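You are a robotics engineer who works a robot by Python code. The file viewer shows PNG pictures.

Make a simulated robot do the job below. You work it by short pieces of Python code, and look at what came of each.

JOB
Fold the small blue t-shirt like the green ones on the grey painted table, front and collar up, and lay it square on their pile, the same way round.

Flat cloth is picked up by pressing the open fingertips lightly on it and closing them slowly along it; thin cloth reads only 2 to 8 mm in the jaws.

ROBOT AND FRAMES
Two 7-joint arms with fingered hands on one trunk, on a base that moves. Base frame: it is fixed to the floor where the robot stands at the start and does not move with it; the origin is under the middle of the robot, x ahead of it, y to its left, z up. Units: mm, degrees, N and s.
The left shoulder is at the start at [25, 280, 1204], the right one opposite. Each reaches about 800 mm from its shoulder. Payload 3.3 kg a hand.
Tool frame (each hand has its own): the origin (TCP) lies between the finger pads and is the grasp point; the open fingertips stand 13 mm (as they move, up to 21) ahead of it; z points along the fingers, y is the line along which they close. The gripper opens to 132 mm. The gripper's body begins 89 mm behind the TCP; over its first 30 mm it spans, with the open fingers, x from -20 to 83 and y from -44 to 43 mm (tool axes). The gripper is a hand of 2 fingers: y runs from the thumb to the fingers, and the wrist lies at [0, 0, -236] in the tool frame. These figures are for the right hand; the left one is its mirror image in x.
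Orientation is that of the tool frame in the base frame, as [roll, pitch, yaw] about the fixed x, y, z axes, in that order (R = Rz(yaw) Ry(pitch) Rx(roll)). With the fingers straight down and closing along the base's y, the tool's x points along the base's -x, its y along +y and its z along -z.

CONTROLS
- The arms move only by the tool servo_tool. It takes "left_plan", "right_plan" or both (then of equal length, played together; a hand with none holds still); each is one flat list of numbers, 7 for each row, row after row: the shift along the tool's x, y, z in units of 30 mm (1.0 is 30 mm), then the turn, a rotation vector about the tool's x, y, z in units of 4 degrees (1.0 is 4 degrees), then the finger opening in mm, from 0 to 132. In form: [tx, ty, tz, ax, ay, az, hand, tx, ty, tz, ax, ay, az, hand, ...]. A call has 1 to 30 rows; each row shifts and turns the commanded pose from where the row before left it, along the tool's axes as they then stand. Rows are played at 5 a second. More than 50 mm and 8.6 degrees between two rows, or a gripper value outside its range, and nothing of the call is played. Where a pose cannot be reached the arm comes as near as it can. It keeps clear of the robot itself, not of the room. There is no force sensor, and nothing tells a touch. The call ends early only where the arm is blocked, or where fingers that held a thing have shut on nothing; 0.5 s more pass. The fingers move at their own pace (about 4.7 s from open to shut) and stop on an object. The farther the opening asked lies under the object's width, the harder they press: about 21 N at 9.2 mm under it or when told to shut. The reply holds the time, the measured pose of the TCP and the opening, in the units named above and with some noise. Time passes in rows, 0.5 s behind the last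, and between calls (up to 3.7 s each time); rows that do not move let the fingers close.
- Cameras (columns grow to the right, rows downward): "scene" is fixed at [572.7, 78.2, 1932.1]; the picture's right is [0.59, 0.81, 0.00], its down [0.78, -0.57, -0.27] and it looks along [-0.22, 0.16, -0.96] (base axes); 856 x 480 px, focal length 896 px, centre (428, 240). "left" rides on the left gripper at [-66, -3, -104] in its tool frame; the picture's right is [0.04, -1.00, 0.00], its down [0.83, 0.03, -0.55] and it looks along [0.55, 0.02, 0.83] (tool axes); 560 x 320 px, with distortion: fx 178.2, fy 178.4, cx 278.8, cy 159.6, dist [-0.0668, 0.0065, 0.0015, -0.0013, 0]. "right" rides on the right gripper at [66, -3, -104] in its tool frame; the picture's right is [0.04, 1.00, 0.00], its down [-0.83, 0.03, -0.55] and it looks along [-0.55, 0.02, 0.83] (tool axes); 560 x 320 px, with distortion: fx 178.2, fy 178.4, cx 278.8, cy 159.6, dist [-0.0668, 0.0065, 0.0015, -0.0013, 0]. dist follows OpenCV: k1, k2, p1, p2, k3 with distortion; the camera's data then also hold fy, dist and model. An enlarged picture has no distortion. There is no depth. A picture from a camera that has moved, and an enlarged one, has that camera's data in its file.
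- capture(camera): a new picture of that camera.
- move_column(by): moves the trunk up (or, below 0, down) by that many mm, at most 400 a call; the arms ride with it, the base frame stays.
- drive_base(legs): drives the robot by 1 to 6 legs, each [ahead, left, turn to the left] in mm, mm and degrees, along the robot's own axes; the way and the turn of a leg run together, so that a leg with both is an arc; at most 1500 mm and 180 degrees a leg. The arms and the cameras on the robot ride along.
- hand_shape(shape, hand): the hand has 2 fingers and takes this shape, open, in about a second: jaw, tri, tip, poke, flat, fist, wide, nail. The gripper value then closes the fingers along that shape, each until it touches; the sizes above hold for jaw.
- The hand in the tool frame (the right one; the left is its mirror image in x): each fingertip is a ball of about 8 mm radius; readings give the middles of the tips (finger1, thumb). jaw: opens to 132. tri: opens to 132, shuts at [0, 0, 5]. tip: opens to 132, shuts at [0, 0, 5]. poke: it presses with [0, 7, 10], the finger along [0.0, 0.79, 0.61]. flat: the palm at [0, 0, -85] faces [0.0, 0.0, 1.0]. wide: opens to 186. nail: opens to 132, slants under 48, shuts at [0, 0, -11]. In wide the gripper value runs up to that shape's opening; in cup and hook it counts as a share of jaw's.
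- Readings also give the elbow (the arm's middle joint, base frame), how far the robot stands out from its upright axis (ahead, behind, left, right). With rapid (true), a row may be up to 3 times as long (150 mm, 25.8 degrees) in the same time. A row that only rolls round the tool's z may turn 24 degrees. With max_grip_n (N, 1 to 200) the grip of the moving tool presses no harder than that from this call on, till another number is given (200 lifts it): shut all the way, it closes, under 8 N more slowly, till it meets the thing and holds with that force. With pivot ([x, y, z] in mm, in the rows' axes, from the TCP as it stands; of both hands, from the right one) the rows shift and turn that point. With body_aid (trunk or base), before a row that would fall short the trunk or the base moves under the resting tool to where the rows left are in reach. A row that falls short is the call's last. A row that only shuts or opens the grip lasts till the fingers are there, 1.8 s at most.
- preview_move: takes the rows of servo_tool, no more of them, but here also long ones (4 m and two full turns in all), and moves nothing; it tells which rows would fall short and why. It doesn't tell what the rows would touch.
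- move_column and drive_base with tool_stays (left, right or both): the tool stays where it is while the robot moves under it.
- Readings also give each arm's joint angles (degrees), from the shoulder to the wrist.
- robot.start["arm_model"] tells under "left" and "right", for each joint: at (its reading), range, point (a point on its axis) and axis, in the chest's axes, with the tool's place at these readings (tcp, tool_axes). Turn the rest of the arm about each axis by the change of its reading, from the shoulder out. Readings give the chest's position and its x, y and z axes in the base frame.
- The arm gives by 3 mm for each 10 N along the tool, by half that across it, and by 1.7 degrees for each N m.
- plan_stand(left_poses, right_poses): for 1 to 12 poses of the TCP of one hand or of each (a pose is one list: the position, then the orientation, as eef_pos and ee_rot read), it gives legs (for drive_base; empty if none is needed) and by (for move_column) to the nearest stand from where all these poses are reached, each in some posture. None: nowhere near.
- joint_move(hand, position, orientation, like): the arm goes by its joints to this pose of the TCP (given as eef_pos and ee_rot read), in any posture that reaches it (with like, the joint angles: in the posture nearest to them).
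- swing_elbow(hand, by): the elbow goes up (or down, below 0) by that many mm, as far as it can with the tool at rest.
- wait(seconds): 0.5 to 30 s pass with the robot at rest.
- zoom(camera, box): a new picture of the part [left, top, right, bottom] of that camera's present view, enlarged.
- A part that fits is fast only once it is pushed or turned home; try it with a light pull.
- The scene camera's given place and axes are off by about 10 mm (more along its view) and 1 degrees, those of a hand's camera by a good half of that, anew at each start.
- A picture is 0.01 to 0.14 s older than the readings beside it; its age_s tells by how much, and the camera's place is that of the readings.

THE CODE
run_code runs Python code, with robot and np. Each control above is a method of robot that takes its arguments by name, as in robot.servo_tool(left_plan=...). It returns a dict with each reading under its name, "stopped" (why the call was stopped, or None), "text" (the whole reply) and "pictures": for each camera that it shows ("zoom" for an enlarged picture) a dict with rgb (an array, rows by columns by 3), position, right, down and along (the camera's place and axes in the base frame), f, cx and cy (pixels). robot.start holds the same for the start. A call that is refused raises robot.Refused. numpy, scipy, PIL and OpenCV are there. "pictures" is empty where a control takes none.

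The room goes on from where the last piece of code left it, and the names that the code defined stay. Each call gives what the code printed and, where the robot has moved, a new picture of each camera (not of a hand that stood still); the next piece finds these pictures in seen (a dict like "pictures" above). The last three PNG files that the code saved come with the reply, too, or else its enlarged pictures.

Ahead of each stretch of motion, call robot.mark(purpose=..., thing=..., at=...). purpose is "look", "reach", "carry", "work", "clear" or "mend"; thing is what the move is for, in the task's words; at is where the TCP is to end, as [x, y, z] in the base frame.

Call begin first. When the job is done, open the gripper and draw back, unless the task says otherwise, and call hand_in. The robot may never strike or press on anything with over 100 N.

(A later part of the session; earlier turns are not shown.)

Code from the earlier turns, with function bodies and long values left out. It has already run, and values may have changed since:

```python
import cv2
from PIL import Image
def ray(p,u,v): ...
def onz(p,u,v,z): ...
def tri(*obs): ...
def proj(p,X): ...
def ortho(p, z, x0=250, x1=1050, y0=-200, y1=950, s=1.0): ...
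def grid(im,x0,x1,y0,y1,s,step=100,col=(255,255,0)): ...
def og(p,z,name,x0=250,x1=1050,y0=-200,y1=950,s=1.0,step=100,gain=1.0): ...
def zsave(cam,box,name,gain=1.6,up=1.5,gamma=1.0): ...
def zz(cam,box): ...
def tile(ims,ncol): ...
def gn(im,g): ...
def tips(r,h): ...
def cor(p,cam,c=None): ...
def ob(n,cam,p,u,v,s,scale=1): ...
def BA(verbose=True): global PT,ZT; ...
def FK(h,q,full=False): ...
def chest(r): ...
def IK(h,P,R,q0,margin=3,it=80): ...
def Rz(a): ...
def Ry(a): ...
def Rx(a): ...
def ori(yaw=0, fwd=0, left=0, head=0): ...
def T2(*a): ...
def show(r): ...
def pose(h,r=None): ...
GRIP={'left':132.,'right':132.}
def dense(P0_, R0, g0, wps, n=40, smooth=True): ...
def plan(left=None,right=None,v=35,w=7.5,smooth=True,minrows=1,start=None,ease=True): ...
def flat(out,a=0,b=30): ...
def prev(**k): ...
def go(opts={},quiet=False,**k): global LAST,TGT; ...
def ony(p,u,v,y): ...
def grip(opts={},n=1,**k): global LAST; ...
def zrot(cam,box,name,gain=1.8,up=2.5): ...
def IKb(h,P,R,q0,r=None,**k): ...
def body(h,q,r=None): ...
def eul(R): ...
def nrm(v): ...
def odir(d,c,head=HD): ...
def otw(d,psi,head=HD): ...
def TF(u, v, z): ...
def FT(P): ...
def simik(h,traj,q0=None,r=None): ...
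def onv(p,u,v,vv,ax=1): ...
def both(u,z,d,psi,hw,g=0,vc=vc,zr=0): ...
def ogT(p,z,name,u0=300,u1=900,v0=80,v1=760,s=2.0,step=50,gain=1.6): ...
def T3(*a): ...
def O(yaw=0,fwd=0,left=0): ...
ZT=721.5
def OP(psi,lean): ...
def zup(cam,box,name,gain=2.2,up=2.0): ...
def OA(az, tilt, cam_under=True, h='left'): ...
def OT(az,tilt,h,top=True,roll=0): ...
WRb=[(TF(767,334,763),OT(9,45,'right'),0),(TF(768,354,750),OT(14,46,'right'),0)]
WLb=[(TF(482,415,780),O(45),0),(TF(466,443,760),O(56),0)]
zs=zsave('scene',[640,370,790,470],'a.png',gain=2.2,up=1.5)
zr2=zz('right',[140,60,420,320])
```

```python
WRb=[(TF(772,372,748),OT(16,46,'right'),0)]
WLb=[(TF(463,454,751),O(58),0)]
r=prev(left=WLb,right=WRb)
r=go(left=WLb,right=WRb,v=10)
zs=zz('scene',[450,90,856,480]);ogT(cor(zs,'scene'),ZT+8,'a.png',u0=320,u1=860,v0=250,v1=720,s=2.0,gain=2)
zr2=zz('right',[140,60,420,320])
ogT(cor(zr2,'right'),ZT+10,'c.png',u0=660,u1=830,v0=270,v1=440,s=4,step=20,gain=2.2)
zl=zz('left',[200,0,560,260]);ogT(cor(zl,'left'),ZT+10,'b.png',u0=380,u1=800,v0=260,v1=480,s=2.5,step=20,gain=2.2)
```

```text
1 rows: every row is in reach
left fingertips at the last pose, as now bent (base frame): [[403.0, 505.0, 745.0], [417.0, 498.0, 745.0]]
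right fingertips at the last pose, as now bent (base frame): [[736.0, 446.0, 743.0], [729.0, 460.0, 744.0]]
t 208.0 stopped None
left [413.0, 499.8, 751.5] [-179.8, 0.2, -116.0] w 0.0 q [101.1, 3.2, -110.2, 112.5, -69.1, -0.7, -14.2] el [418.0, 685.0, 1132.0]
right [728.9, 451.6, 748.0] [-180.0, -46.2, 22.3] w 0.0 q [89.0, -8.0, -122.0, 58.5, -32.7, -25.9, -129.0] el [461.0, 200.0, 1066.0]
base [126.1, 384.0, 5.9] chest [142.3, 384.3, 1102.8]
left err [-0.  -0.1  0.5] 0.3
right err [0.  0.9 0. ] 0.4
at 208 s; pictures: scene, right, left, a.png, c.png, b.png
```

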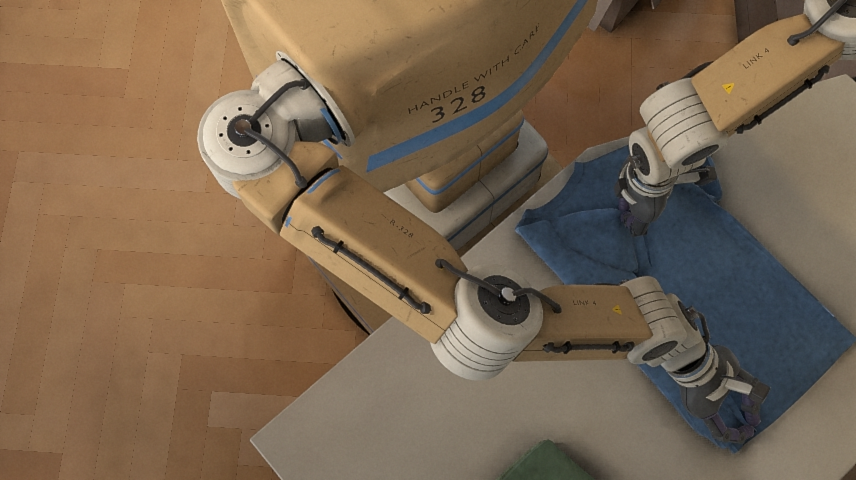

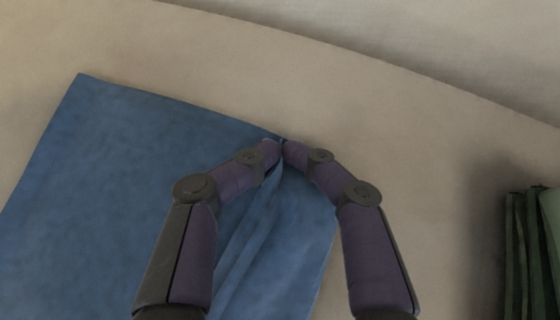

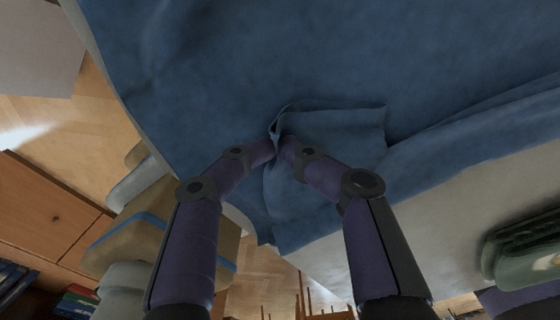

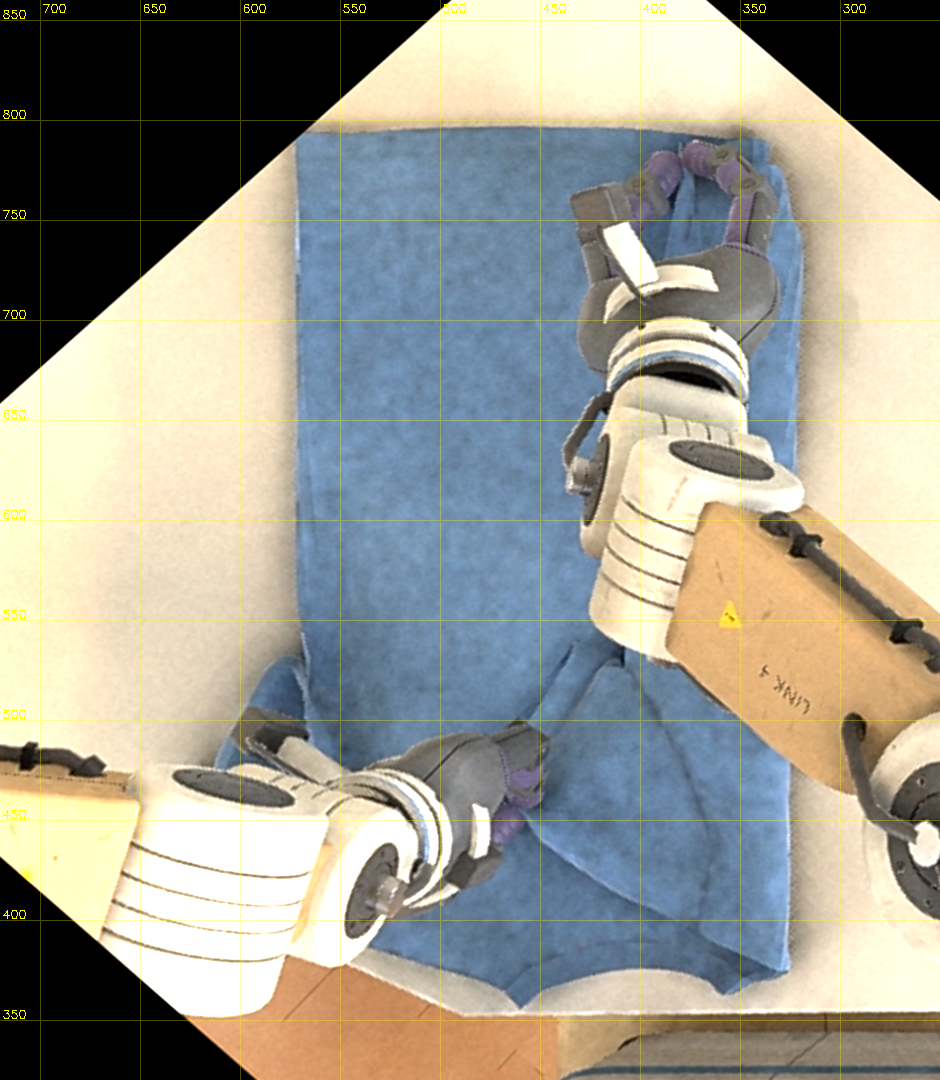

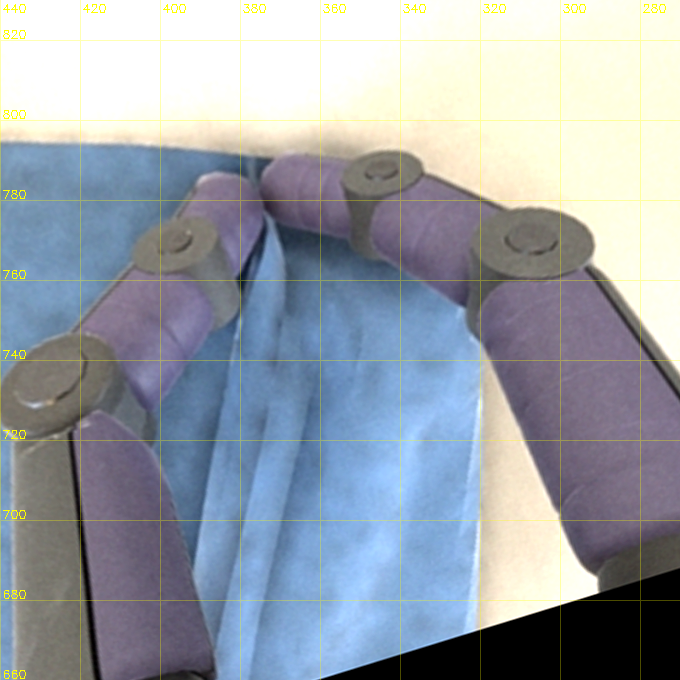

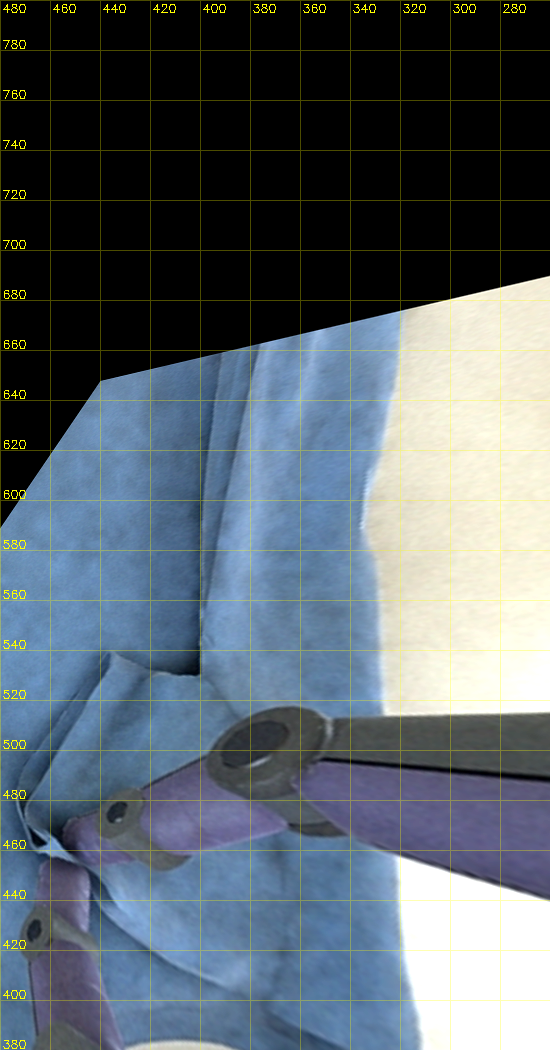

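```python
RL2=OT(0,42,'left');RR2=OT(85,38,'right')
WL=[(TF(464,457,765),O(58),26),(TF(480,480,820),O(45),30),(TF(600,550,850),OT(5,18,'left'),30),(TF(720,566,810),OT(0,36,'left'),30),(TF(775,568,760),RL2,30)]
WR=[(TF(772,377,760),OT(16,46,'right'),24),(TF(745,372,810),OT(20,42,'right'),30),(TF(600,380,850),OT(50,30,'right'),36),(TF(480,510,830),OT(78,34,'right'),40),(TF(458,595,775),RR2,40)]
r=prev(left=WL,right=WR)
out,traj=plan(left=WL,right=WR)
for h in('left','right'):
    try: print(simik(h,traj[h]))
    except Exception as e: print(e)
```

```text
18 rows: right hand would fall short: row 18 (row 18: the arm would meet the robot's body; short by 9.0 mm and 1.0 degrees; the last pose is in reach with the trunk moved by -350.0 mm; with body_aid the robot looks for a place from which the rows are in reach)
left fingertips at the last pose, as now bent (base frame): [[714.0, 658.0, 755.0], [716.0, 642.0, 755.0]]
right fingertips at the last pose, as now bent (base frame): [[401.0, 644.0, 771.0], [385.0, 643.0, 772.0]]
[[ 100.85180047    3.67878878 -110.53556976  111.68182864  -68.75132025   -0.59421183  -15.41819234    0.35650238]
 [ 102.80146877    4.88127357 -109.18361004  113.09818983  -69.46690004    1.52283803  -15.50580836    1.26493065]
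 [ 107.13494495    7.45381406 -107.28000836  115.23035705  -70.27355536    5.85049318  -22.4550766     0.07604117]
 [ 111.27966329   10.91090468 -106.09695598  116.23936153  -71.08160228   10.109222    -30.8539198     0.08858235]
 [ 113.23824131   11.20118308 -106.77215832  117.52717059  -71.69456007    8.86191007  -36.83814589    0.03156982]
 [ 115.0398335    12.60198658 -108.01904963  117.68927056  -72.0306055     7.40185125  -45.0531868     0.0380139 ]
 [ 116.51993578   14.65449661 -109.68359756  116.8764577   -71.94190656    5.54594148  -54.84317573    0.04965075]
 [ 117.56915367   16.89548294 -111.55335611  115.3151417   -71.28111845    3.27482331  -65.47564508    0.06283621]
 [ 118.12959769   18.92614059 -113.40688325  113.40071841  -69.96279839    0.64879279  -76.15639245    0.07171148]
 [ 118.17378355   20.43954123 -115.07600128  111.63335965  -68.04459734   -2.36709508  -85.9018618     0.07285813]
 [ 116.99744401   20.97519531 -116.68833571  108.69162772  -65.93416141   -6.7104519   -90.31403986    0.05040416]
 [ 115.36765751   21.12828069 -118.1371598   105.61818226  -63.42142937  -10.463545    -94.29731665    0.04270816]
 [ 113.51668193   21.11526747 -119.49168673  102.56967752  -60.52649018  -13.946604    -98.08088687    0.04284832]
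 [ 111.45183748   21.02565368 -120.8451       99.58194002  -57.11816969  -17.46653404 -101.85213915    0.04972357]
 [ 109.03563993   20.95432027 -122.36964248   96.74163277  -52.77308766  -21.61493079 -105.89128753    0.07566895]
 [ 106.07204536   20.2595265  -123.86679179   92.17672741  -47.82071263  -24.31334054 -110.32321751    0.07448191]
 [ 102.90461948   18.92492341 -125.18704847   86.43623532  -43.12397379  -25.17180954 -114.2581798     0.06261724]
 [  99.58102377   17.53251503 -126.62309606   81.43917369  -38.35162328  -26.37828233 -117.37119024    0.06158819]
 [  97.92596466   16.91094669 -127.41108289   79.61239815  -36.04048938  -27.41775237 -118.47295042    1.45123502]]
[[  88.24928863   -8.77414244 -122.31139228   56.19340227  -32.22186853  -24.66874981 -129.78203798    1.00385358]
 [  89.80608517   -9.14383934 -120.92817209   56.73682755  -34.60417912  -24.20246961 -128.92722331    1.20969587]
 [  94.38129612   -6.43846591 -118.5470911    62.98176187  -38.50145511  -22.17489118 -128.07960914    0.19081498]
 [  99.03024155   -3.36970169 -115.82981873   71.05611798  -43.03235375  -21.19444908 -126.02925175    0.19608675]
 [ 101.37225272   -1.01312939 -115.51258079   75.23503231  -42.86304664  -17.95640411 -128.96499686    0.08391406]
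 [ 103.89777155    1.40101639 -114.75948136   81.04418773  -43.58121096  -15.69986405 -130.66523014    0.08380006]
 [ 106.36152653    3.56002782 -113.75237789   87.36827244  -44.71427492  -13.83660256 -131.62325341    0.07651962]
 [ 108.56299688    5.25624245 -112.65005487   93.35856839  -45.87363208  -11.96679267 -132.28583034    0.06276043]
 [ 110.31742024    6.3975482  -111.62467301   98.3420678   -46.72956851   -9.85746028 -133.16414545    0.04701488]
 [ 111.42574005    7.06976228 -110.883442    101.96702265  -46.96093334   -7.58522127 -134.8482664     0.03439183]
 [ 111.25560662    6.93663922 -110.2027854   106.8102124   -45.37640192   -9.37205812 -136.54304096    0.05479099]
 [ 110.63233874    4.23575066 -109.44553717  108.24714133  -44.27382926  -10.57078124 -137.61310212    0.04581862]
 [ 109.76193061    0.51930213 -108.78412097  107.70462802  -43.19453453  -11.18631738 -139.05411525    0.05084082]
 [ 108.65269302   -3.63827398 -108.35087065  105.56627936  -41.83204888  -11.06000497 -141.53704043    0.05998064]
 [ 107.17324769   -7.86190996 -108.38626726  101.75065059  -39.69619745   -9.72102103 -146.12644783    0.07975573]
 [ 104.93279704  -12.35257535 -109.10323766   96.59677193  -37.23870317   -8.71888031 -150.45571371    0.08540416]
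 [ 101.75580511  -17.09392132 -110.64486621   90.70222187  -34.66812168   -8.62639307 -153.79996362    0.09477367]
 [  93.63911276  -20.         -108.73300265   82.67786353  -35.93579493   -9.41939725 -162.8903393     0.78260436]
 [  88.62402357  -20.         -107.40110973   79.32289814  -35.79955333  -10.38737283 -169.           20.03894596]]
at 208 s; pictures: scene
```

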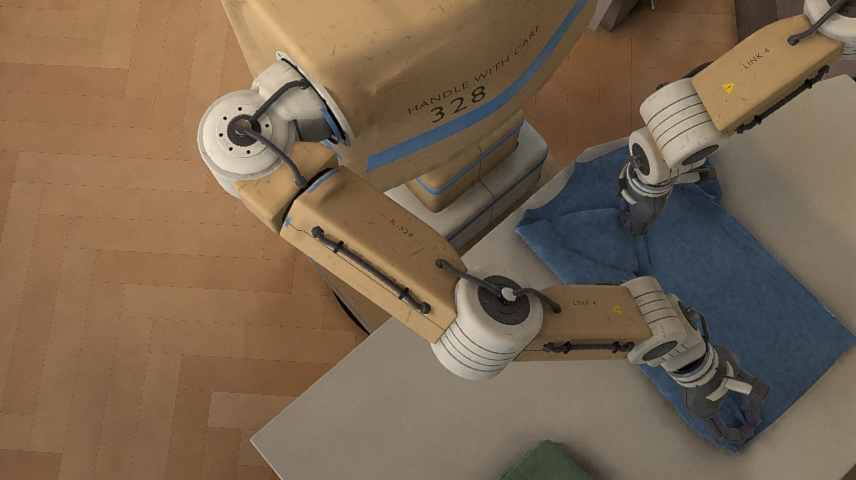

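```python
def okq(**k):
    out,traj=plan(**k)
    n=len(next(iter(out.values())))
    r=robot.preview_move(**flat(out,0,30))
    t=r['text'].split('\n')[0]
    return n,t[:170],traj
for dv in (0,50,90):
  for az,tilt,top in ((85,45,True),(70,45,True),(60,45,True),(100,45,False),(85,45,False),(85,38,False),(70,42,False)):
    Rg=OT(az,tilt,'right',top=top)
    mid=OT(50,30,'right') if top else OT(-40,10,'right')
    WR=[(TF(700,372,830),OT(16 if top else 0,36,'right'),30),(TF(560,420,850),mid,36),(TF(458,600-dv,734),Rg,40)]
    n,t,traj=okq(right=WR,v=45,w=8.4)
    q=simik('right',traj['right'])[-1]
    print(dv,az,tilt,top,n,q.round(0),t[:130])
```

```text
0 85 45 True 14 [  86.  -20. -123.   79.  -15.  -12. -169.   27.] right hand would fall short: row 9, 10, 11, 12, 13, 14 (row 9: the arm would meet the other arm; short by 19.0 mm and 4.0 degrees;
0 70 45 True 14 [  77.  -20. -112.   81.  -27.  -32. -166.    1.] right hand would fall short: row 9, 10, 11, 12, 13, 14 (row 9: the arm would meet the other arm; short by 30.0 mm and 4.0 degrees;
0 60 45 True 14 [  67.  -20. -103.   81.  -33.  -46. -168.    1.] right hand would fall short: row 9, 10, 11, 12, 13, 14 (row 9: the arm would meet the other arm; short by 34.0 mm and 3.0 degrees;
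0 100 45 False 18 [ 70. -17. -97.  63. -39.  -0. -28.   0.] right hand would fall short: row 5, 6, 7, 8, 9 (row 5: the arm would meet the robot's body; short by 12.0 mm and 4.0 degrees; no c
0 85 45 False 19 [ 67. -14. -97.  75. -34. -20. -15.   0.] right hand would fall short: row 5, 6, 7, 8, 9 (row 5: the arm would meet the robot's body; short by 14.0 mm and 5.0 degrees; no c
0 85 38 False 18 [ 71. -20. -95.  69. -44. -19. -10.   2.] right hand would fall short: row 5, 6, 7, 8, 9 (row 5: the arm would meet the robot's body; short by 16.0 mm and 5.0 degrees; no c
0 70 42 False 20 [  69.  -19. -100.   78.  -37.  -35.    4.    0.] right hand would fall short: row 5, 6, 7, 8, 9 (row 5: the arm would meet the robot's body; short by 15.0 mm and 5.0 degrees; no c
50 85 45 True 13 [  90.  -14. -127.   90.  -10.  -15. -169.    0.] right hand would fall short: row 10, 11, 12, 13 (row 10: the arm would meet the other arm; short by 37.0 mm and 7.0 degrees; the l
50 70 45 True 13 [  84.  -13. -119.   94.  -22.  -34. -160.    0.] right hand would fall short: row 9, 10, 11, 12, 13 (row 9: the arm would meet the other arm; short by 29.0 mm and 4.0 degrees; ano
50 60 45 True 13 [  85.  -19. -120.   95.  -28.  -43. -143.    0.] right hand would fall short: row 9, 10, 11, 12, 13 (row 9: the arm would meet the other arm; short by 35.0 mm and 4.0 degrees; ano
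50 100 45 False 18 [ 68.  -6. -92.  77. -42.  -5. -30.   0.] right hand would fall short: row 5, 6, 7, 8, 9 (row 5: the arm would meet the robot's body; short by 12.0 mm and 4.0 degrees; the 
50 85 45 False 19 [ 63.  -3. -91.  87. -39. -25. -19.   0.] right hand would fall short: row 5, 6, 7, 8, 9 (row 5: the arm would meet the robot's body; short by 15.0 mm and 5.0 degrees; the 
50 85 38 False 18 [ 69.  -9. -92.  83. -47. -24. -10.   0.] right hand would fall short: row 5, 6, 7, 8, 9 (row 5: the arm would meet the robot's body; short by 16.0 mm and 5.0 degrees; no c
50 70 42 False 20 [ 66.  -8. -96.  91. -40. -40.   2.   0.] right hand would fall short: row 5, 6, 7, 8, 9 (row 5: the arm would meet the robot's body; short by 15.0 mm and 5.0 degrees; the 
90 85 45 True 13 [  94.   -9. -133.   98.   -3.  -17. -169.    0.] right hand would fall short: row 10, 11, 12, 13 (row 10: the arm would meet the other arm; short by 20.0 mm and 4.0 degrees; anoth
90 70 45 True 12 [  83.   -5. -119.  103.  -20.  -37. -164.    0.] right hand would fall short: row 9, 10, 11, 12 (row 9: the arm would meet the other arm; short by 18.0 mm and 3.0 degrees; another
90 60 45 True 12 [  85.  -12. -121.  104.  -26.  -47. -146.    0.] right hand would fall short: row 9, 10, 11 (row 9: the arm would meet the other arm; short by 44.0 mm and 5.0 degrees; another pos
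90 100 45 False 18 [ 67.   2. -91.  86. -43.  -7. -30.   0.] right hand would fall short: row 5, 6, 7, 8, 9 (row 5: the arm would meet the robot's body; short by 12.0 mm and 4.0 degrees; anot
90 85 45 False 19 [ 62.   5. -90.  96. -40. -26. -19.   0.] right hand would fall short: row 5, 6, 7, 8, 9 (row 5: the arm would meet the robot's body; short by 15.0 mm and 5.0 degrees; anot
90 85 38 False 18 [ 68.  -1. -91.  93. -49. -25. -10.   0.] right hand would fall short: row 5, 6, 7, 8, 9 (row 5: the arm would meet the robot's body; short by 17.0 mm and 5.0 degrees; anot
90 70 42 False 20 [ 65.  -0. -95. 100. -41. -42.   2.   0.] right hand would fall short: row 5, 6, 7, 8, 9 (row 5: the arm would meet the robot's body; short by 16.0 mm and 5.0 degrees; anot
at 208 s; pictures: scene
```

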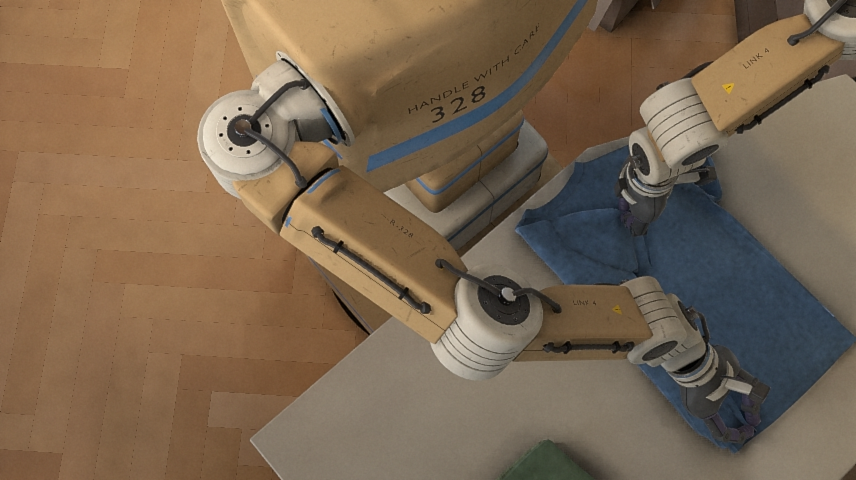

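```python
for dv in (0,40,70):
  for az,tilt,top in ((80,48,True),(70,45,True),(70,50,True),(60,45,True),(60,40,True)):
    Rg=OT(az,tilt,'right',top=top)
    WL=[(TF(490,490,830),O(40),30),(TF(680,560-dv,830),OT(0,30,'left'),30),(TF(760,568-dv,780),OT(0,42,'left'),30),(TF(775,568-dv,734),OT(0,42,'left'),30)]
    WR=[(TF(740,372,820),OT(20,42,'right'),30),(TF(590,390,850),OT(50,34,'right'),36),(TF(470,560-dv,790),Rg,40),(TF(455,612-dv,734),Rg,40)]
    n,t,traj=okq(left=WL,right=WR,v=45,w=8.4)
    q=simik('right',traj['right'])[-1]
    print(dv,az,tilt,top,n,q.round(0),t[:150])
```

```text
0 80 48 True 17 [  82.  -20. -121.   80.  -14.  -19. -169.   32.] right hand would fall short: row 17 (row 17: the arm would meet the robot's body; short by 21.0 mm and 0.0 degrees; no clear posture reaches the last 
0 70 45 True 16 [  74.  -20. -110.   80.  -27.  -32. -169.   28.] right hand would fall short: row 16 (row 16: the arm would meet the robot's body; short by 22.0 mm and 0.0 degrees; no clear posture reaches the last 
0 70 50 True 16 [  76.  -20. -116.   81.  -17.  -33. -169.    5.] right hand would fall short: row 16 (row 16: the arm would meet the robot's body; short by 8.0 mm and 0.0 degrees; no clear posture reaches the last p
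0 60 45 True 16 [  66.  -20. -103.   80.  -31.  -45. -169.   43.] right hand would fall short: row 15, 16 (row 15: the arm would meet the robot's body; short by 23.0 mm and 0.0 degrees; no clear posture reaches the l
0 60 40 True 16 [  65.  -20.  -98.   79.  -39.  -44. -169.   82.] right hand would fall short: row 14, 15, 16 (row 14: the arm would meet the robot's body; short by 14.0 mm and 1.0 degrees; no clear posture reaches t
40 80 48 True 16 [  85.  -15. -124.   88.  -11.  -22. -169.    1.] every row is in reach
40 70 45 True 16 [  85.  -19. -121.   90.  -21.  -32. -156.    0.] every row is in reach
40 70 50 True 16 [  81.  -15. -122.   92.  -12.  -36. -164.    0.] every row is in reach
40 60 45 True 16 [  79.  -20. -114.   89.  -32.  -44. -150.    0.] every row is in reach
40 60 40 True 16 [  74.  -20. -104.   85.  -44.  -42. -154.    1.] right hand would fall short: row 16 (row 16: the arm would meet the robot's body; short by 11.0 mm and 0.0 degrees; no clear posture reaches the last 
70 80 48 True 16 [  88.  -11. -127.   95.   -7.  -24. -169.    1.] every row is in reach
70 70 45 True 15 [  85.  -13. -120.   97.  -20.  -35. -159.    0.] every row is in reach
70 70 50 True 15 [  81.   -9. -122.   98.  -10.  -38. -169.    0.] every row is in reach
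70 60 45 True 15 [  87.  -19. -122.   97.  -28.  -44. -141.    0.] every row is in reach
70 60 40 True 15 [  86.  -20. -116.   94.  -38.  -38. -138.    0.] every row is in reach
at 208 s; pictures: scene
```

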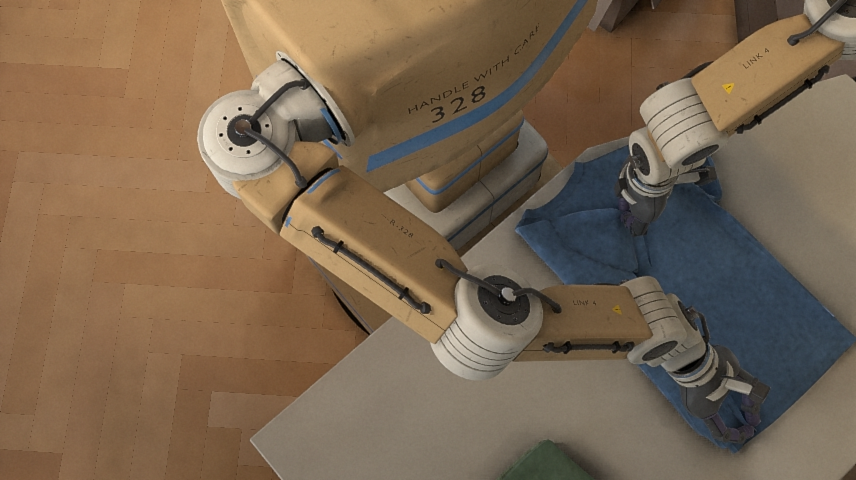

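```python
robot.mark(purpose='clear',thing='right side flap of the blue t-shirt',at=[float(x) for x in TF(690,365,835)])
dR=pose('right')[1].T@(TF(0,1.2,1.0)-TF(0,0,0))/30
dL=pose('left')[1].T@(TF(0,0.5,1.0)-TF(0,0,0))/30
LAST=robot.servo_tool(left_plan=[float(x) for x in (list(dL)+[0,0,0,26])*5],right_plan=[float(x) for x in (list(dR)+[0,0,0,26])*5]);GRIP['left']=26;GRIP['right']=26
WL=[(TF(468,464,785),O(56),30),(TF(500,490,835),O(40),30),(TF(580,520,850),O(15,10),30)]
WR=[(TF(768,381,778),OT(17,46,'right'),30),(TF(735,375,825),OT(22,42,'right'),34),(TF(650,350,850),OT(38,38,'right'),36)]
r=prev(left=WL,right=WR)
if 'every row is in reach' in r['text']:
    go(left=WL,right=WR)
zs=zz('scene',[450,90,856,480]);ogT(cor(zs,'scene'),ZT+8,'a.png',u0=320,u1=860,v0=250,v1=720,s=2.0,gain=2)
```

```text
8 rows: every row is in reach
left fingertips at the last pose, as now bent (base frame): [[515.0, 598.0, 843.0], [531.0, 557.0, 846.0]]
right fingertips at the last pose, as now bent (base frame): [[627.0, 403.0, 847.0], [596.0, 434.0, 848.0]]
t 212.6 stopped None
left [521.8, 578.0, 850.0] [-177.1, 9.5, -158.3] w 28.7 q [120.2, 15.8, -115.4, 108.0, -65.3, 9.0, -74.0] el [383.0, 746.0, 1221.0]
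right [609.8, 417.1, 850.4] [180.0, -38.0, 43.6] w 35.4 q [109.4, 12.3, -112.6, 103.9, -44.6, -19.9, -129.0] el [471.0, 100.0, 1171.0]
base [126.1, 384.0, 5.9] chest [142.3, 384.1, 1102.2]
left err [-0.7  0.2  0. ] 0.5
right err [-0.1  1.1  0.4] 0.4
at 213 s; pictures: scene, right, left, a.png
```

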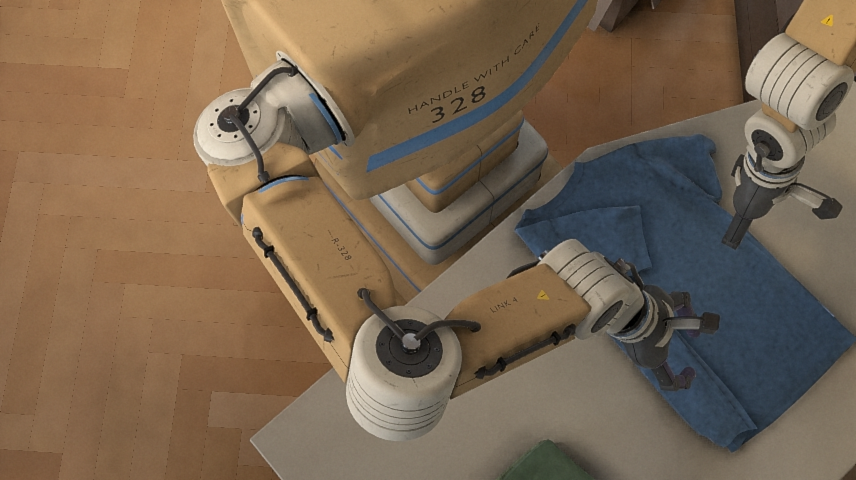

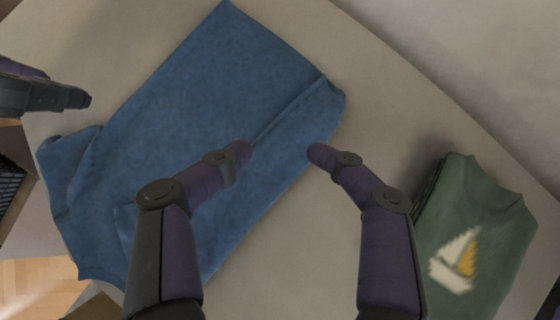

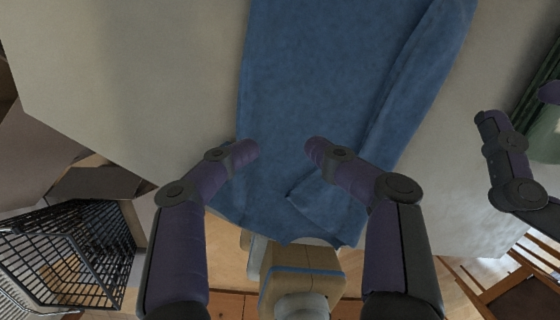

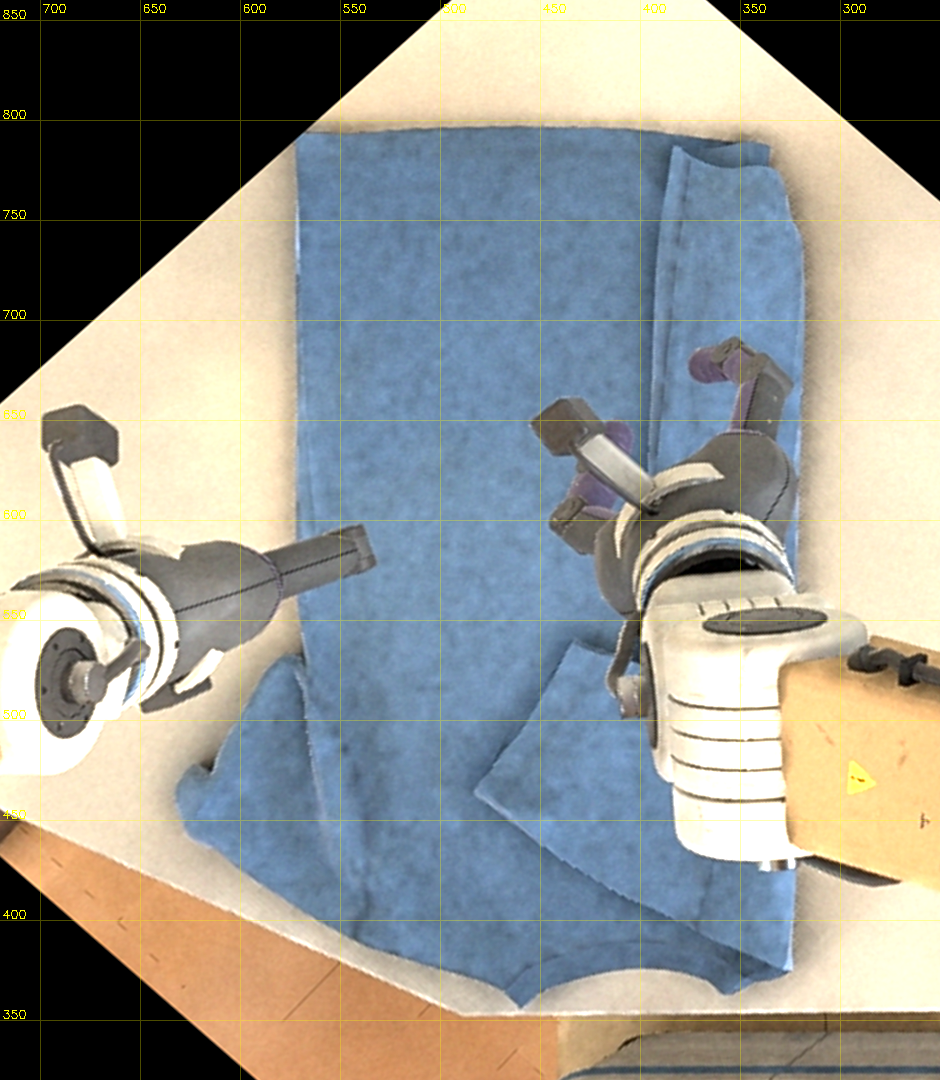

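```python
z1=zsave('scene',[630,115,750,215],'a.png',gain=2.3,up=1.6)
z2=zsave('right',[20,100,140,220],'b.png',gain=2.3,up=1.6)
ogT(cor(z1,'scene'),ZT+5,'c.png',u0=370,u1=560,v0=510,v1=670,s=5,step=20,gain=2.3)
```

```text
at 213 s; pictures: a.png, b.png, c.png
```

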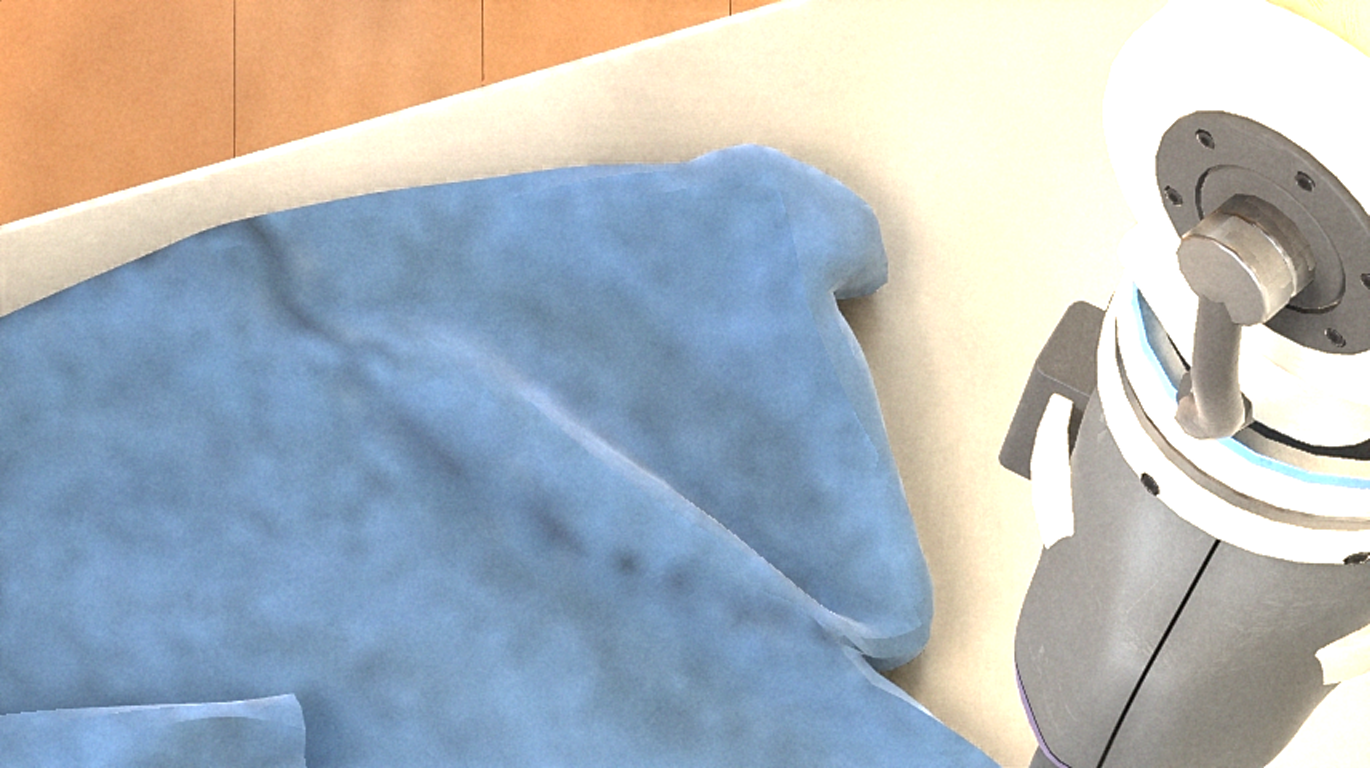

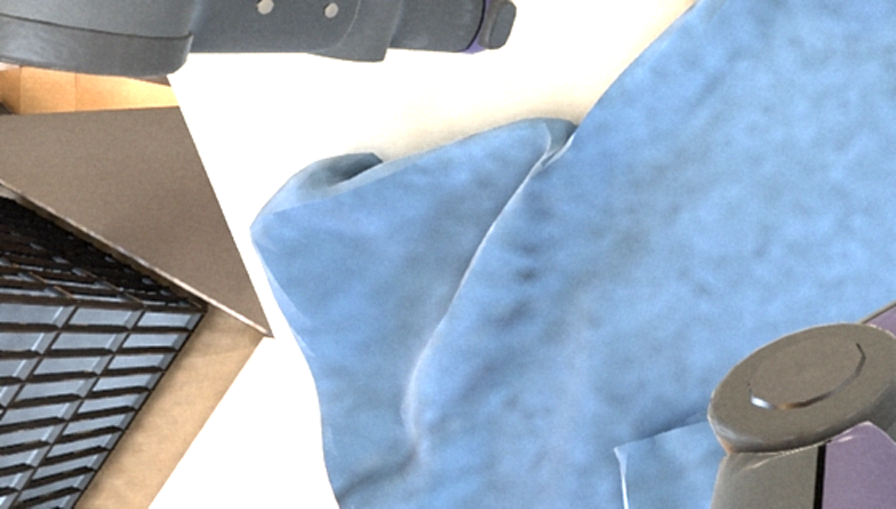

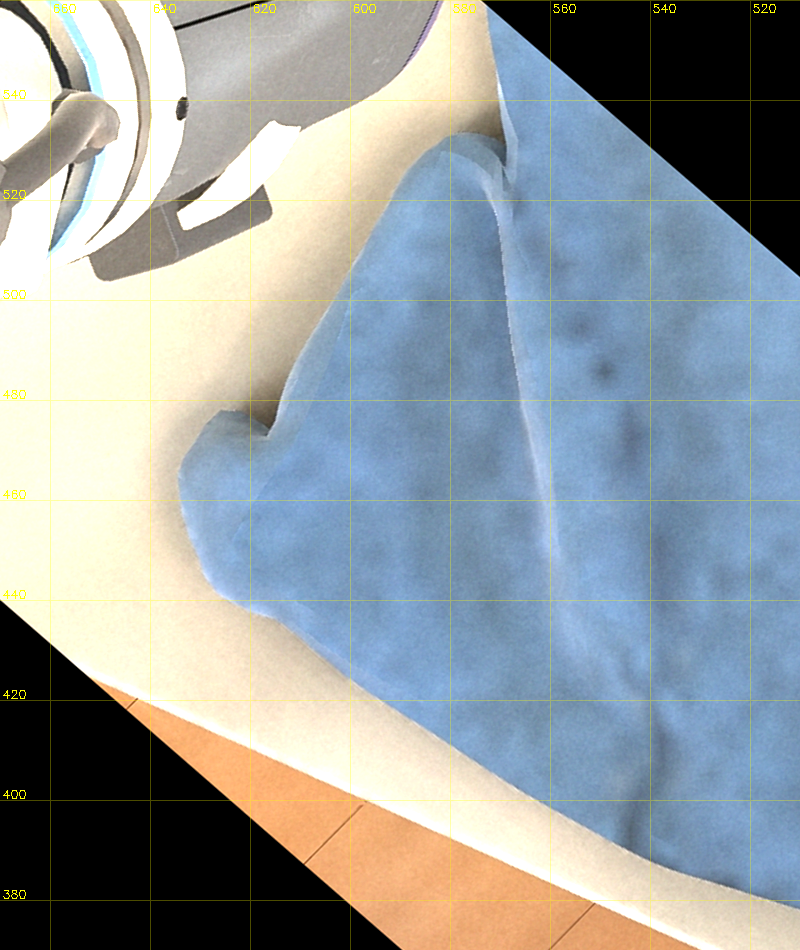

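```python
GL=TF(778,571,ZT+11.3);RL=OT(0,42,'left');GR=TF(458,624,ZT+12);RR=OT(72,45,'right')
robot.mark(purpose='reach',thing='left hem corner and left cuff of the blue t-shirt',at=[float(x) for x in GL])
LAST=robot.drive_base(legs=[[0,60,0]]);show(LAST)
print(FT(np.r_[LAST['base'][:2],0]) if 'base' in LAST else list(LAST.keys()))
WL=[(TF(690,575,825),OT(0,30,'left'),28),(GL+[0,0,26],RL,28)]
WR=[(TF(530,500,835),OT(58,40,'right'),42),(GR+[0,0,30],RR,46)]
r=prev(left=WL,right=WR)
if 'every row is in reach' in r['text']:
    go(left=WL,right=WR)
```

```text
t 214.0 stopped None
left [515.4, 638.2, 849.9] [-177.1, 9.5, -158.3] w 28.7 q [120.2, 15.8, -115.4, 108.0, -65.3, 9.0, -74.0] el [376.0, 806.0, 1221.0]
right [603.5, 477.1, 850.4] [-180.0, -37.8, 43.7] w 35.4 q [109.4, 12.3, -112.6, 103.8, -44.6, -19.7, -129.1] el [465.0, 160.0, 1172.0]
base [120.6, 441.1, 6.2] chest [135.8, 444.3, 1102.2]
['stopped', 'text', 'time_s', 'left_eef_pos', 'left_ee_rot', 'left_grip_width', 'left_shape', 'left_fingertips', 'left_joint angles', 'left_elbow', 'right_eef_pos', 'right_ee_rot', 'right_grip_width', 'right_shape', 'right_fingertips', 'right_joint angles', 'right_elbow', 'trunk travel left (down, up)', 'robot x, y, heading', 'stands out', 'chest position', 'chest axes', 'pictures']
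10 rows: every row is in reach
left fingertips at the last pose, as now bent (base frame): [[715.0, 672.0, 755.0], [720.0, 625.0, 755.0]]
right fingertips at the last pose, as now bent (base frame): [[417.0, 666.0, 759.0], [365.0, 677.0, 760.0]]
t 216.8 stopped None
left [714.1, 649.3, 758.9] [180.0, 42.2, -174.0] w 27.3 q [96.9, 6.9, -126.0, 73.9, -41.1, -27.1, -112.4] el [411.0, 766.0, 1104.0]
right [390.4, 668.0, 763.0] [180.0, -45.2, 77.7] w 45.5 q [90.6, -16.0, -117.8, 95.9, -23.6, -31.2, -153.7] el [440.0, 298.0, 1077.0]
base [120.6, 441.0, 6.2] chest [135.8, 444.2, 1103.1]
left err [0.  0.1 0.1] 0.2
right err [ 0.1 -0.5 -0.5] 0.4
at 217 s; pictures: scene, right, left
```

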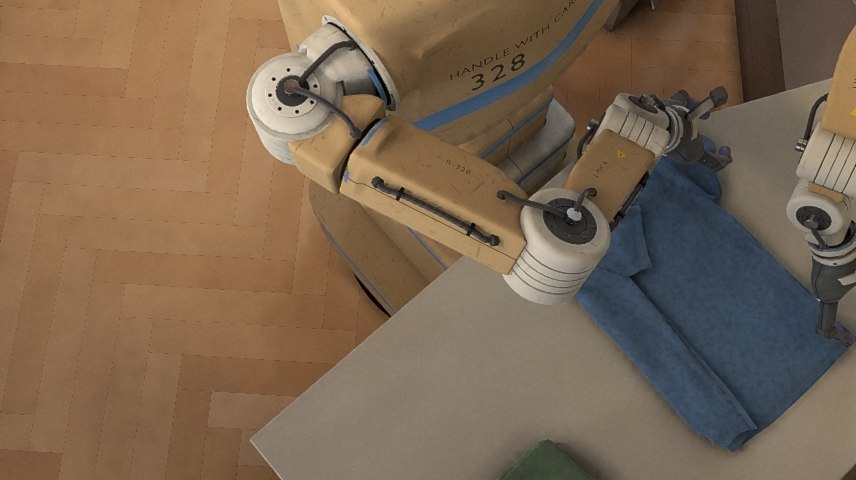

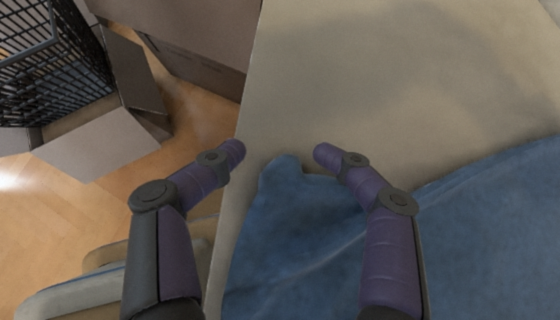

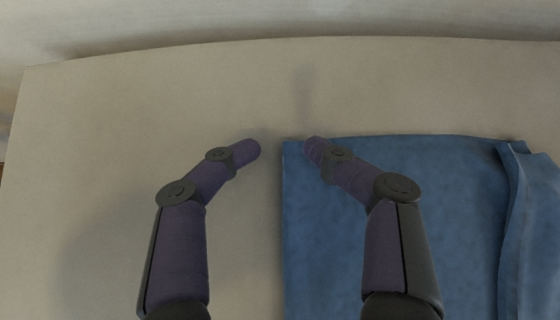

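```python
zl=zz('left',[170,80,390,260]);zr=zz('right',[170,90,390,270])
ogT(cor(zl,'left'),ZT+3,'a.png',u0=700,u1=840,v0=500,v1=640,s=5,step=20,gain=2.2)
ogT(cor(zr,'right'),ZT+8,'b.png',u0=390,u1=540,v0=540,v1=680,s=5,step=20,gain=2.2)
for h in('left','right'): print([FT(t).round(1) for t in tips(LAST,h)])
zs=zz('scene',[640,80,856,380]);c=cor(zs,'scene')
im=cv2.resize(gn(zs['rgb'],2.0),None,fx=2,fy=2)
for h in('left','right'):
    for t in tips(LAST,h):
        p=proj(c,t);cv2.circle(im,(int(p[0]*2+.5),int(p[1]*2+.5)),3,(255,0,0),-1)
Image.fromarray(im).save('c.png')
```

```text
[array([782. , 593. , 754.4]), array([781.3, 548.6, 755.5])]
[array([487.8, 617.3, 759.5]), array([429.9, 637.3, 759.9])]
at 217 s; pictures: a.png, b.png, c.png
```

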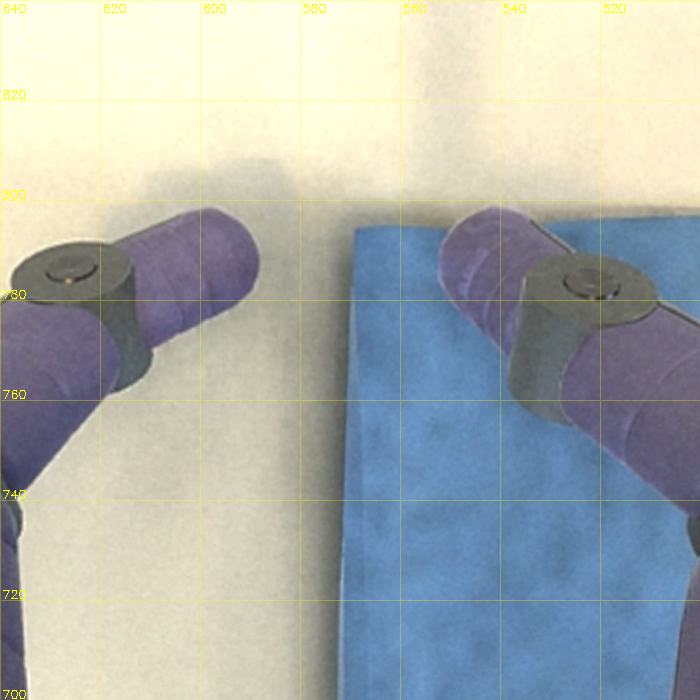

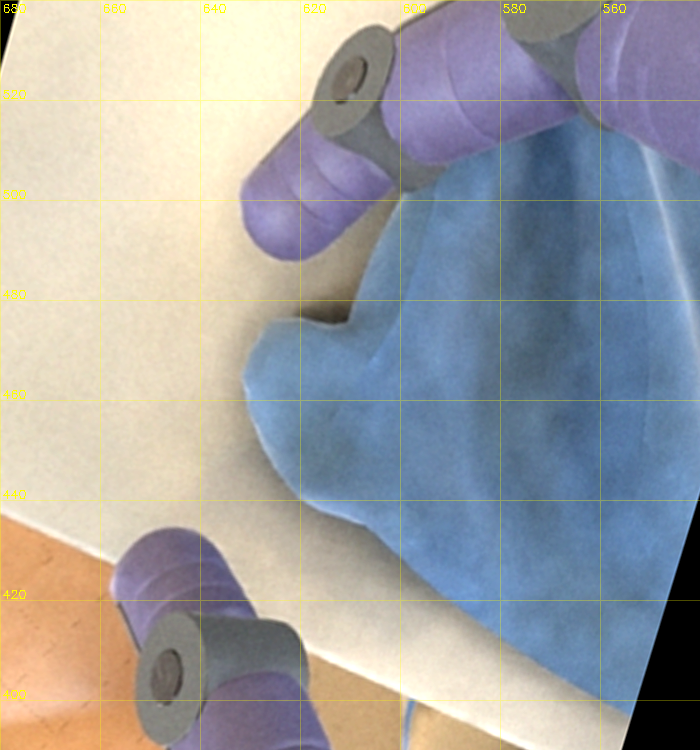

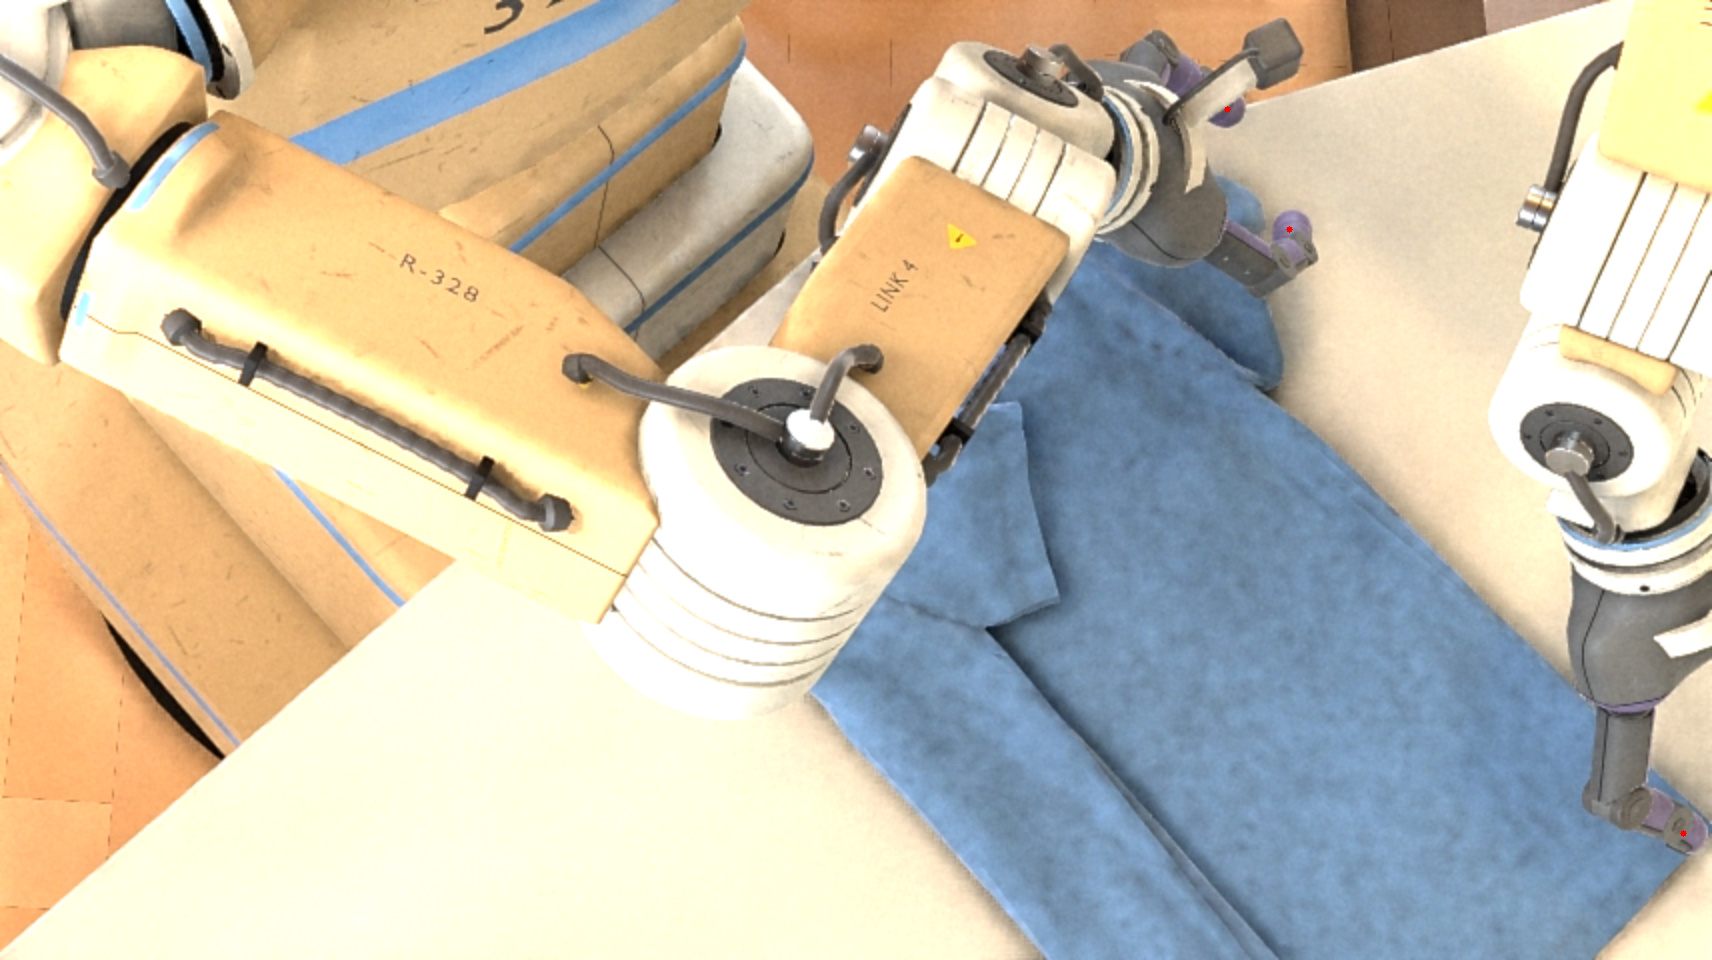

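```python
GL=TF(775,562,ZT+11.3);GR=TF(457,616,ZT+12.2)
robot.mark(purpose='reach',thing='left hem corner and left cuff of the blue t-shirt',at=[float(x) for x in GL])
WL=[(GL+[0,0,10],RL,28),(GL,RL,28)];WR=[(GR+[0,0,12],RR,46),(GR,RR,46)]
r=prev(left=WL,right=WR,v=14)
assert 'every row is in reach' in r['text']
r=go(left=WL,right=WR,v=14,quiet=True)
dL=RL.T@(TF(0,-2.2,0)-TF(0,0,0))/30
rowsR=[];rowsL=[]
for k in range(10):
    rowsL+=list(dL*(1 if k<5 else 0))+[0,0,0,0.0]
    rowsR+=[0,0,0,0,0,0,0.0]
LAST=robot.servo_tool(left_plan=[float(x) for x in rowsL],right_plan=rowsR);GRIP['left']=0;GRIP['right']=0
show(LAST)
for h in('left','right'): print([FT(t).round(1) for t in tips(LAST,h)])
zl=zsave('left',[210,90,370,210],'a.png',gain=2,up=1.3);zr=zsave('right',[200,90,360,210],'b.png',gain=2,up=1.3)
```

```text
4 rows: every row is in reach
left fingertips at the last pose, as now bent (base frame): [[713.0, 662.0, 729.0], [717.0, 617.0, 729.0]]
right fingertips at the last pose, as now bent (base frame): [[420.0, 657.0, 731.0], [361.0, 670.0, 731.0]]
t 220.4 stopped None
left [713.2, 628.2, 734.6] [179.9, 42.1, -174.0] w 0.0 q [91.7, 3.8, -123.0, 68.2, -41.5, -29.0, -115.1] el [412.0, 749.0, 1077.0]
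right [390.4, 659.5, 734.8] [-179.9, -45.2, 78.2] w 0.0 q [87.4, -15.2, -121.9, 94.5, -18.5, -31.5, -158.1] el [440.0, 294.0, 1057.0]
base [120.6, 441.0, 6.2] chest [135.3, 443.8, 1101.2]
[array([779.2, 558.5, 729.5]), array([778.3, 542.3, 730.3])]
[array([467.6, 616.9, 729.9]), array([451.9, 621. , 730.8])]
at 221 s; pictures: scene, right, left, a.png, b.png
```

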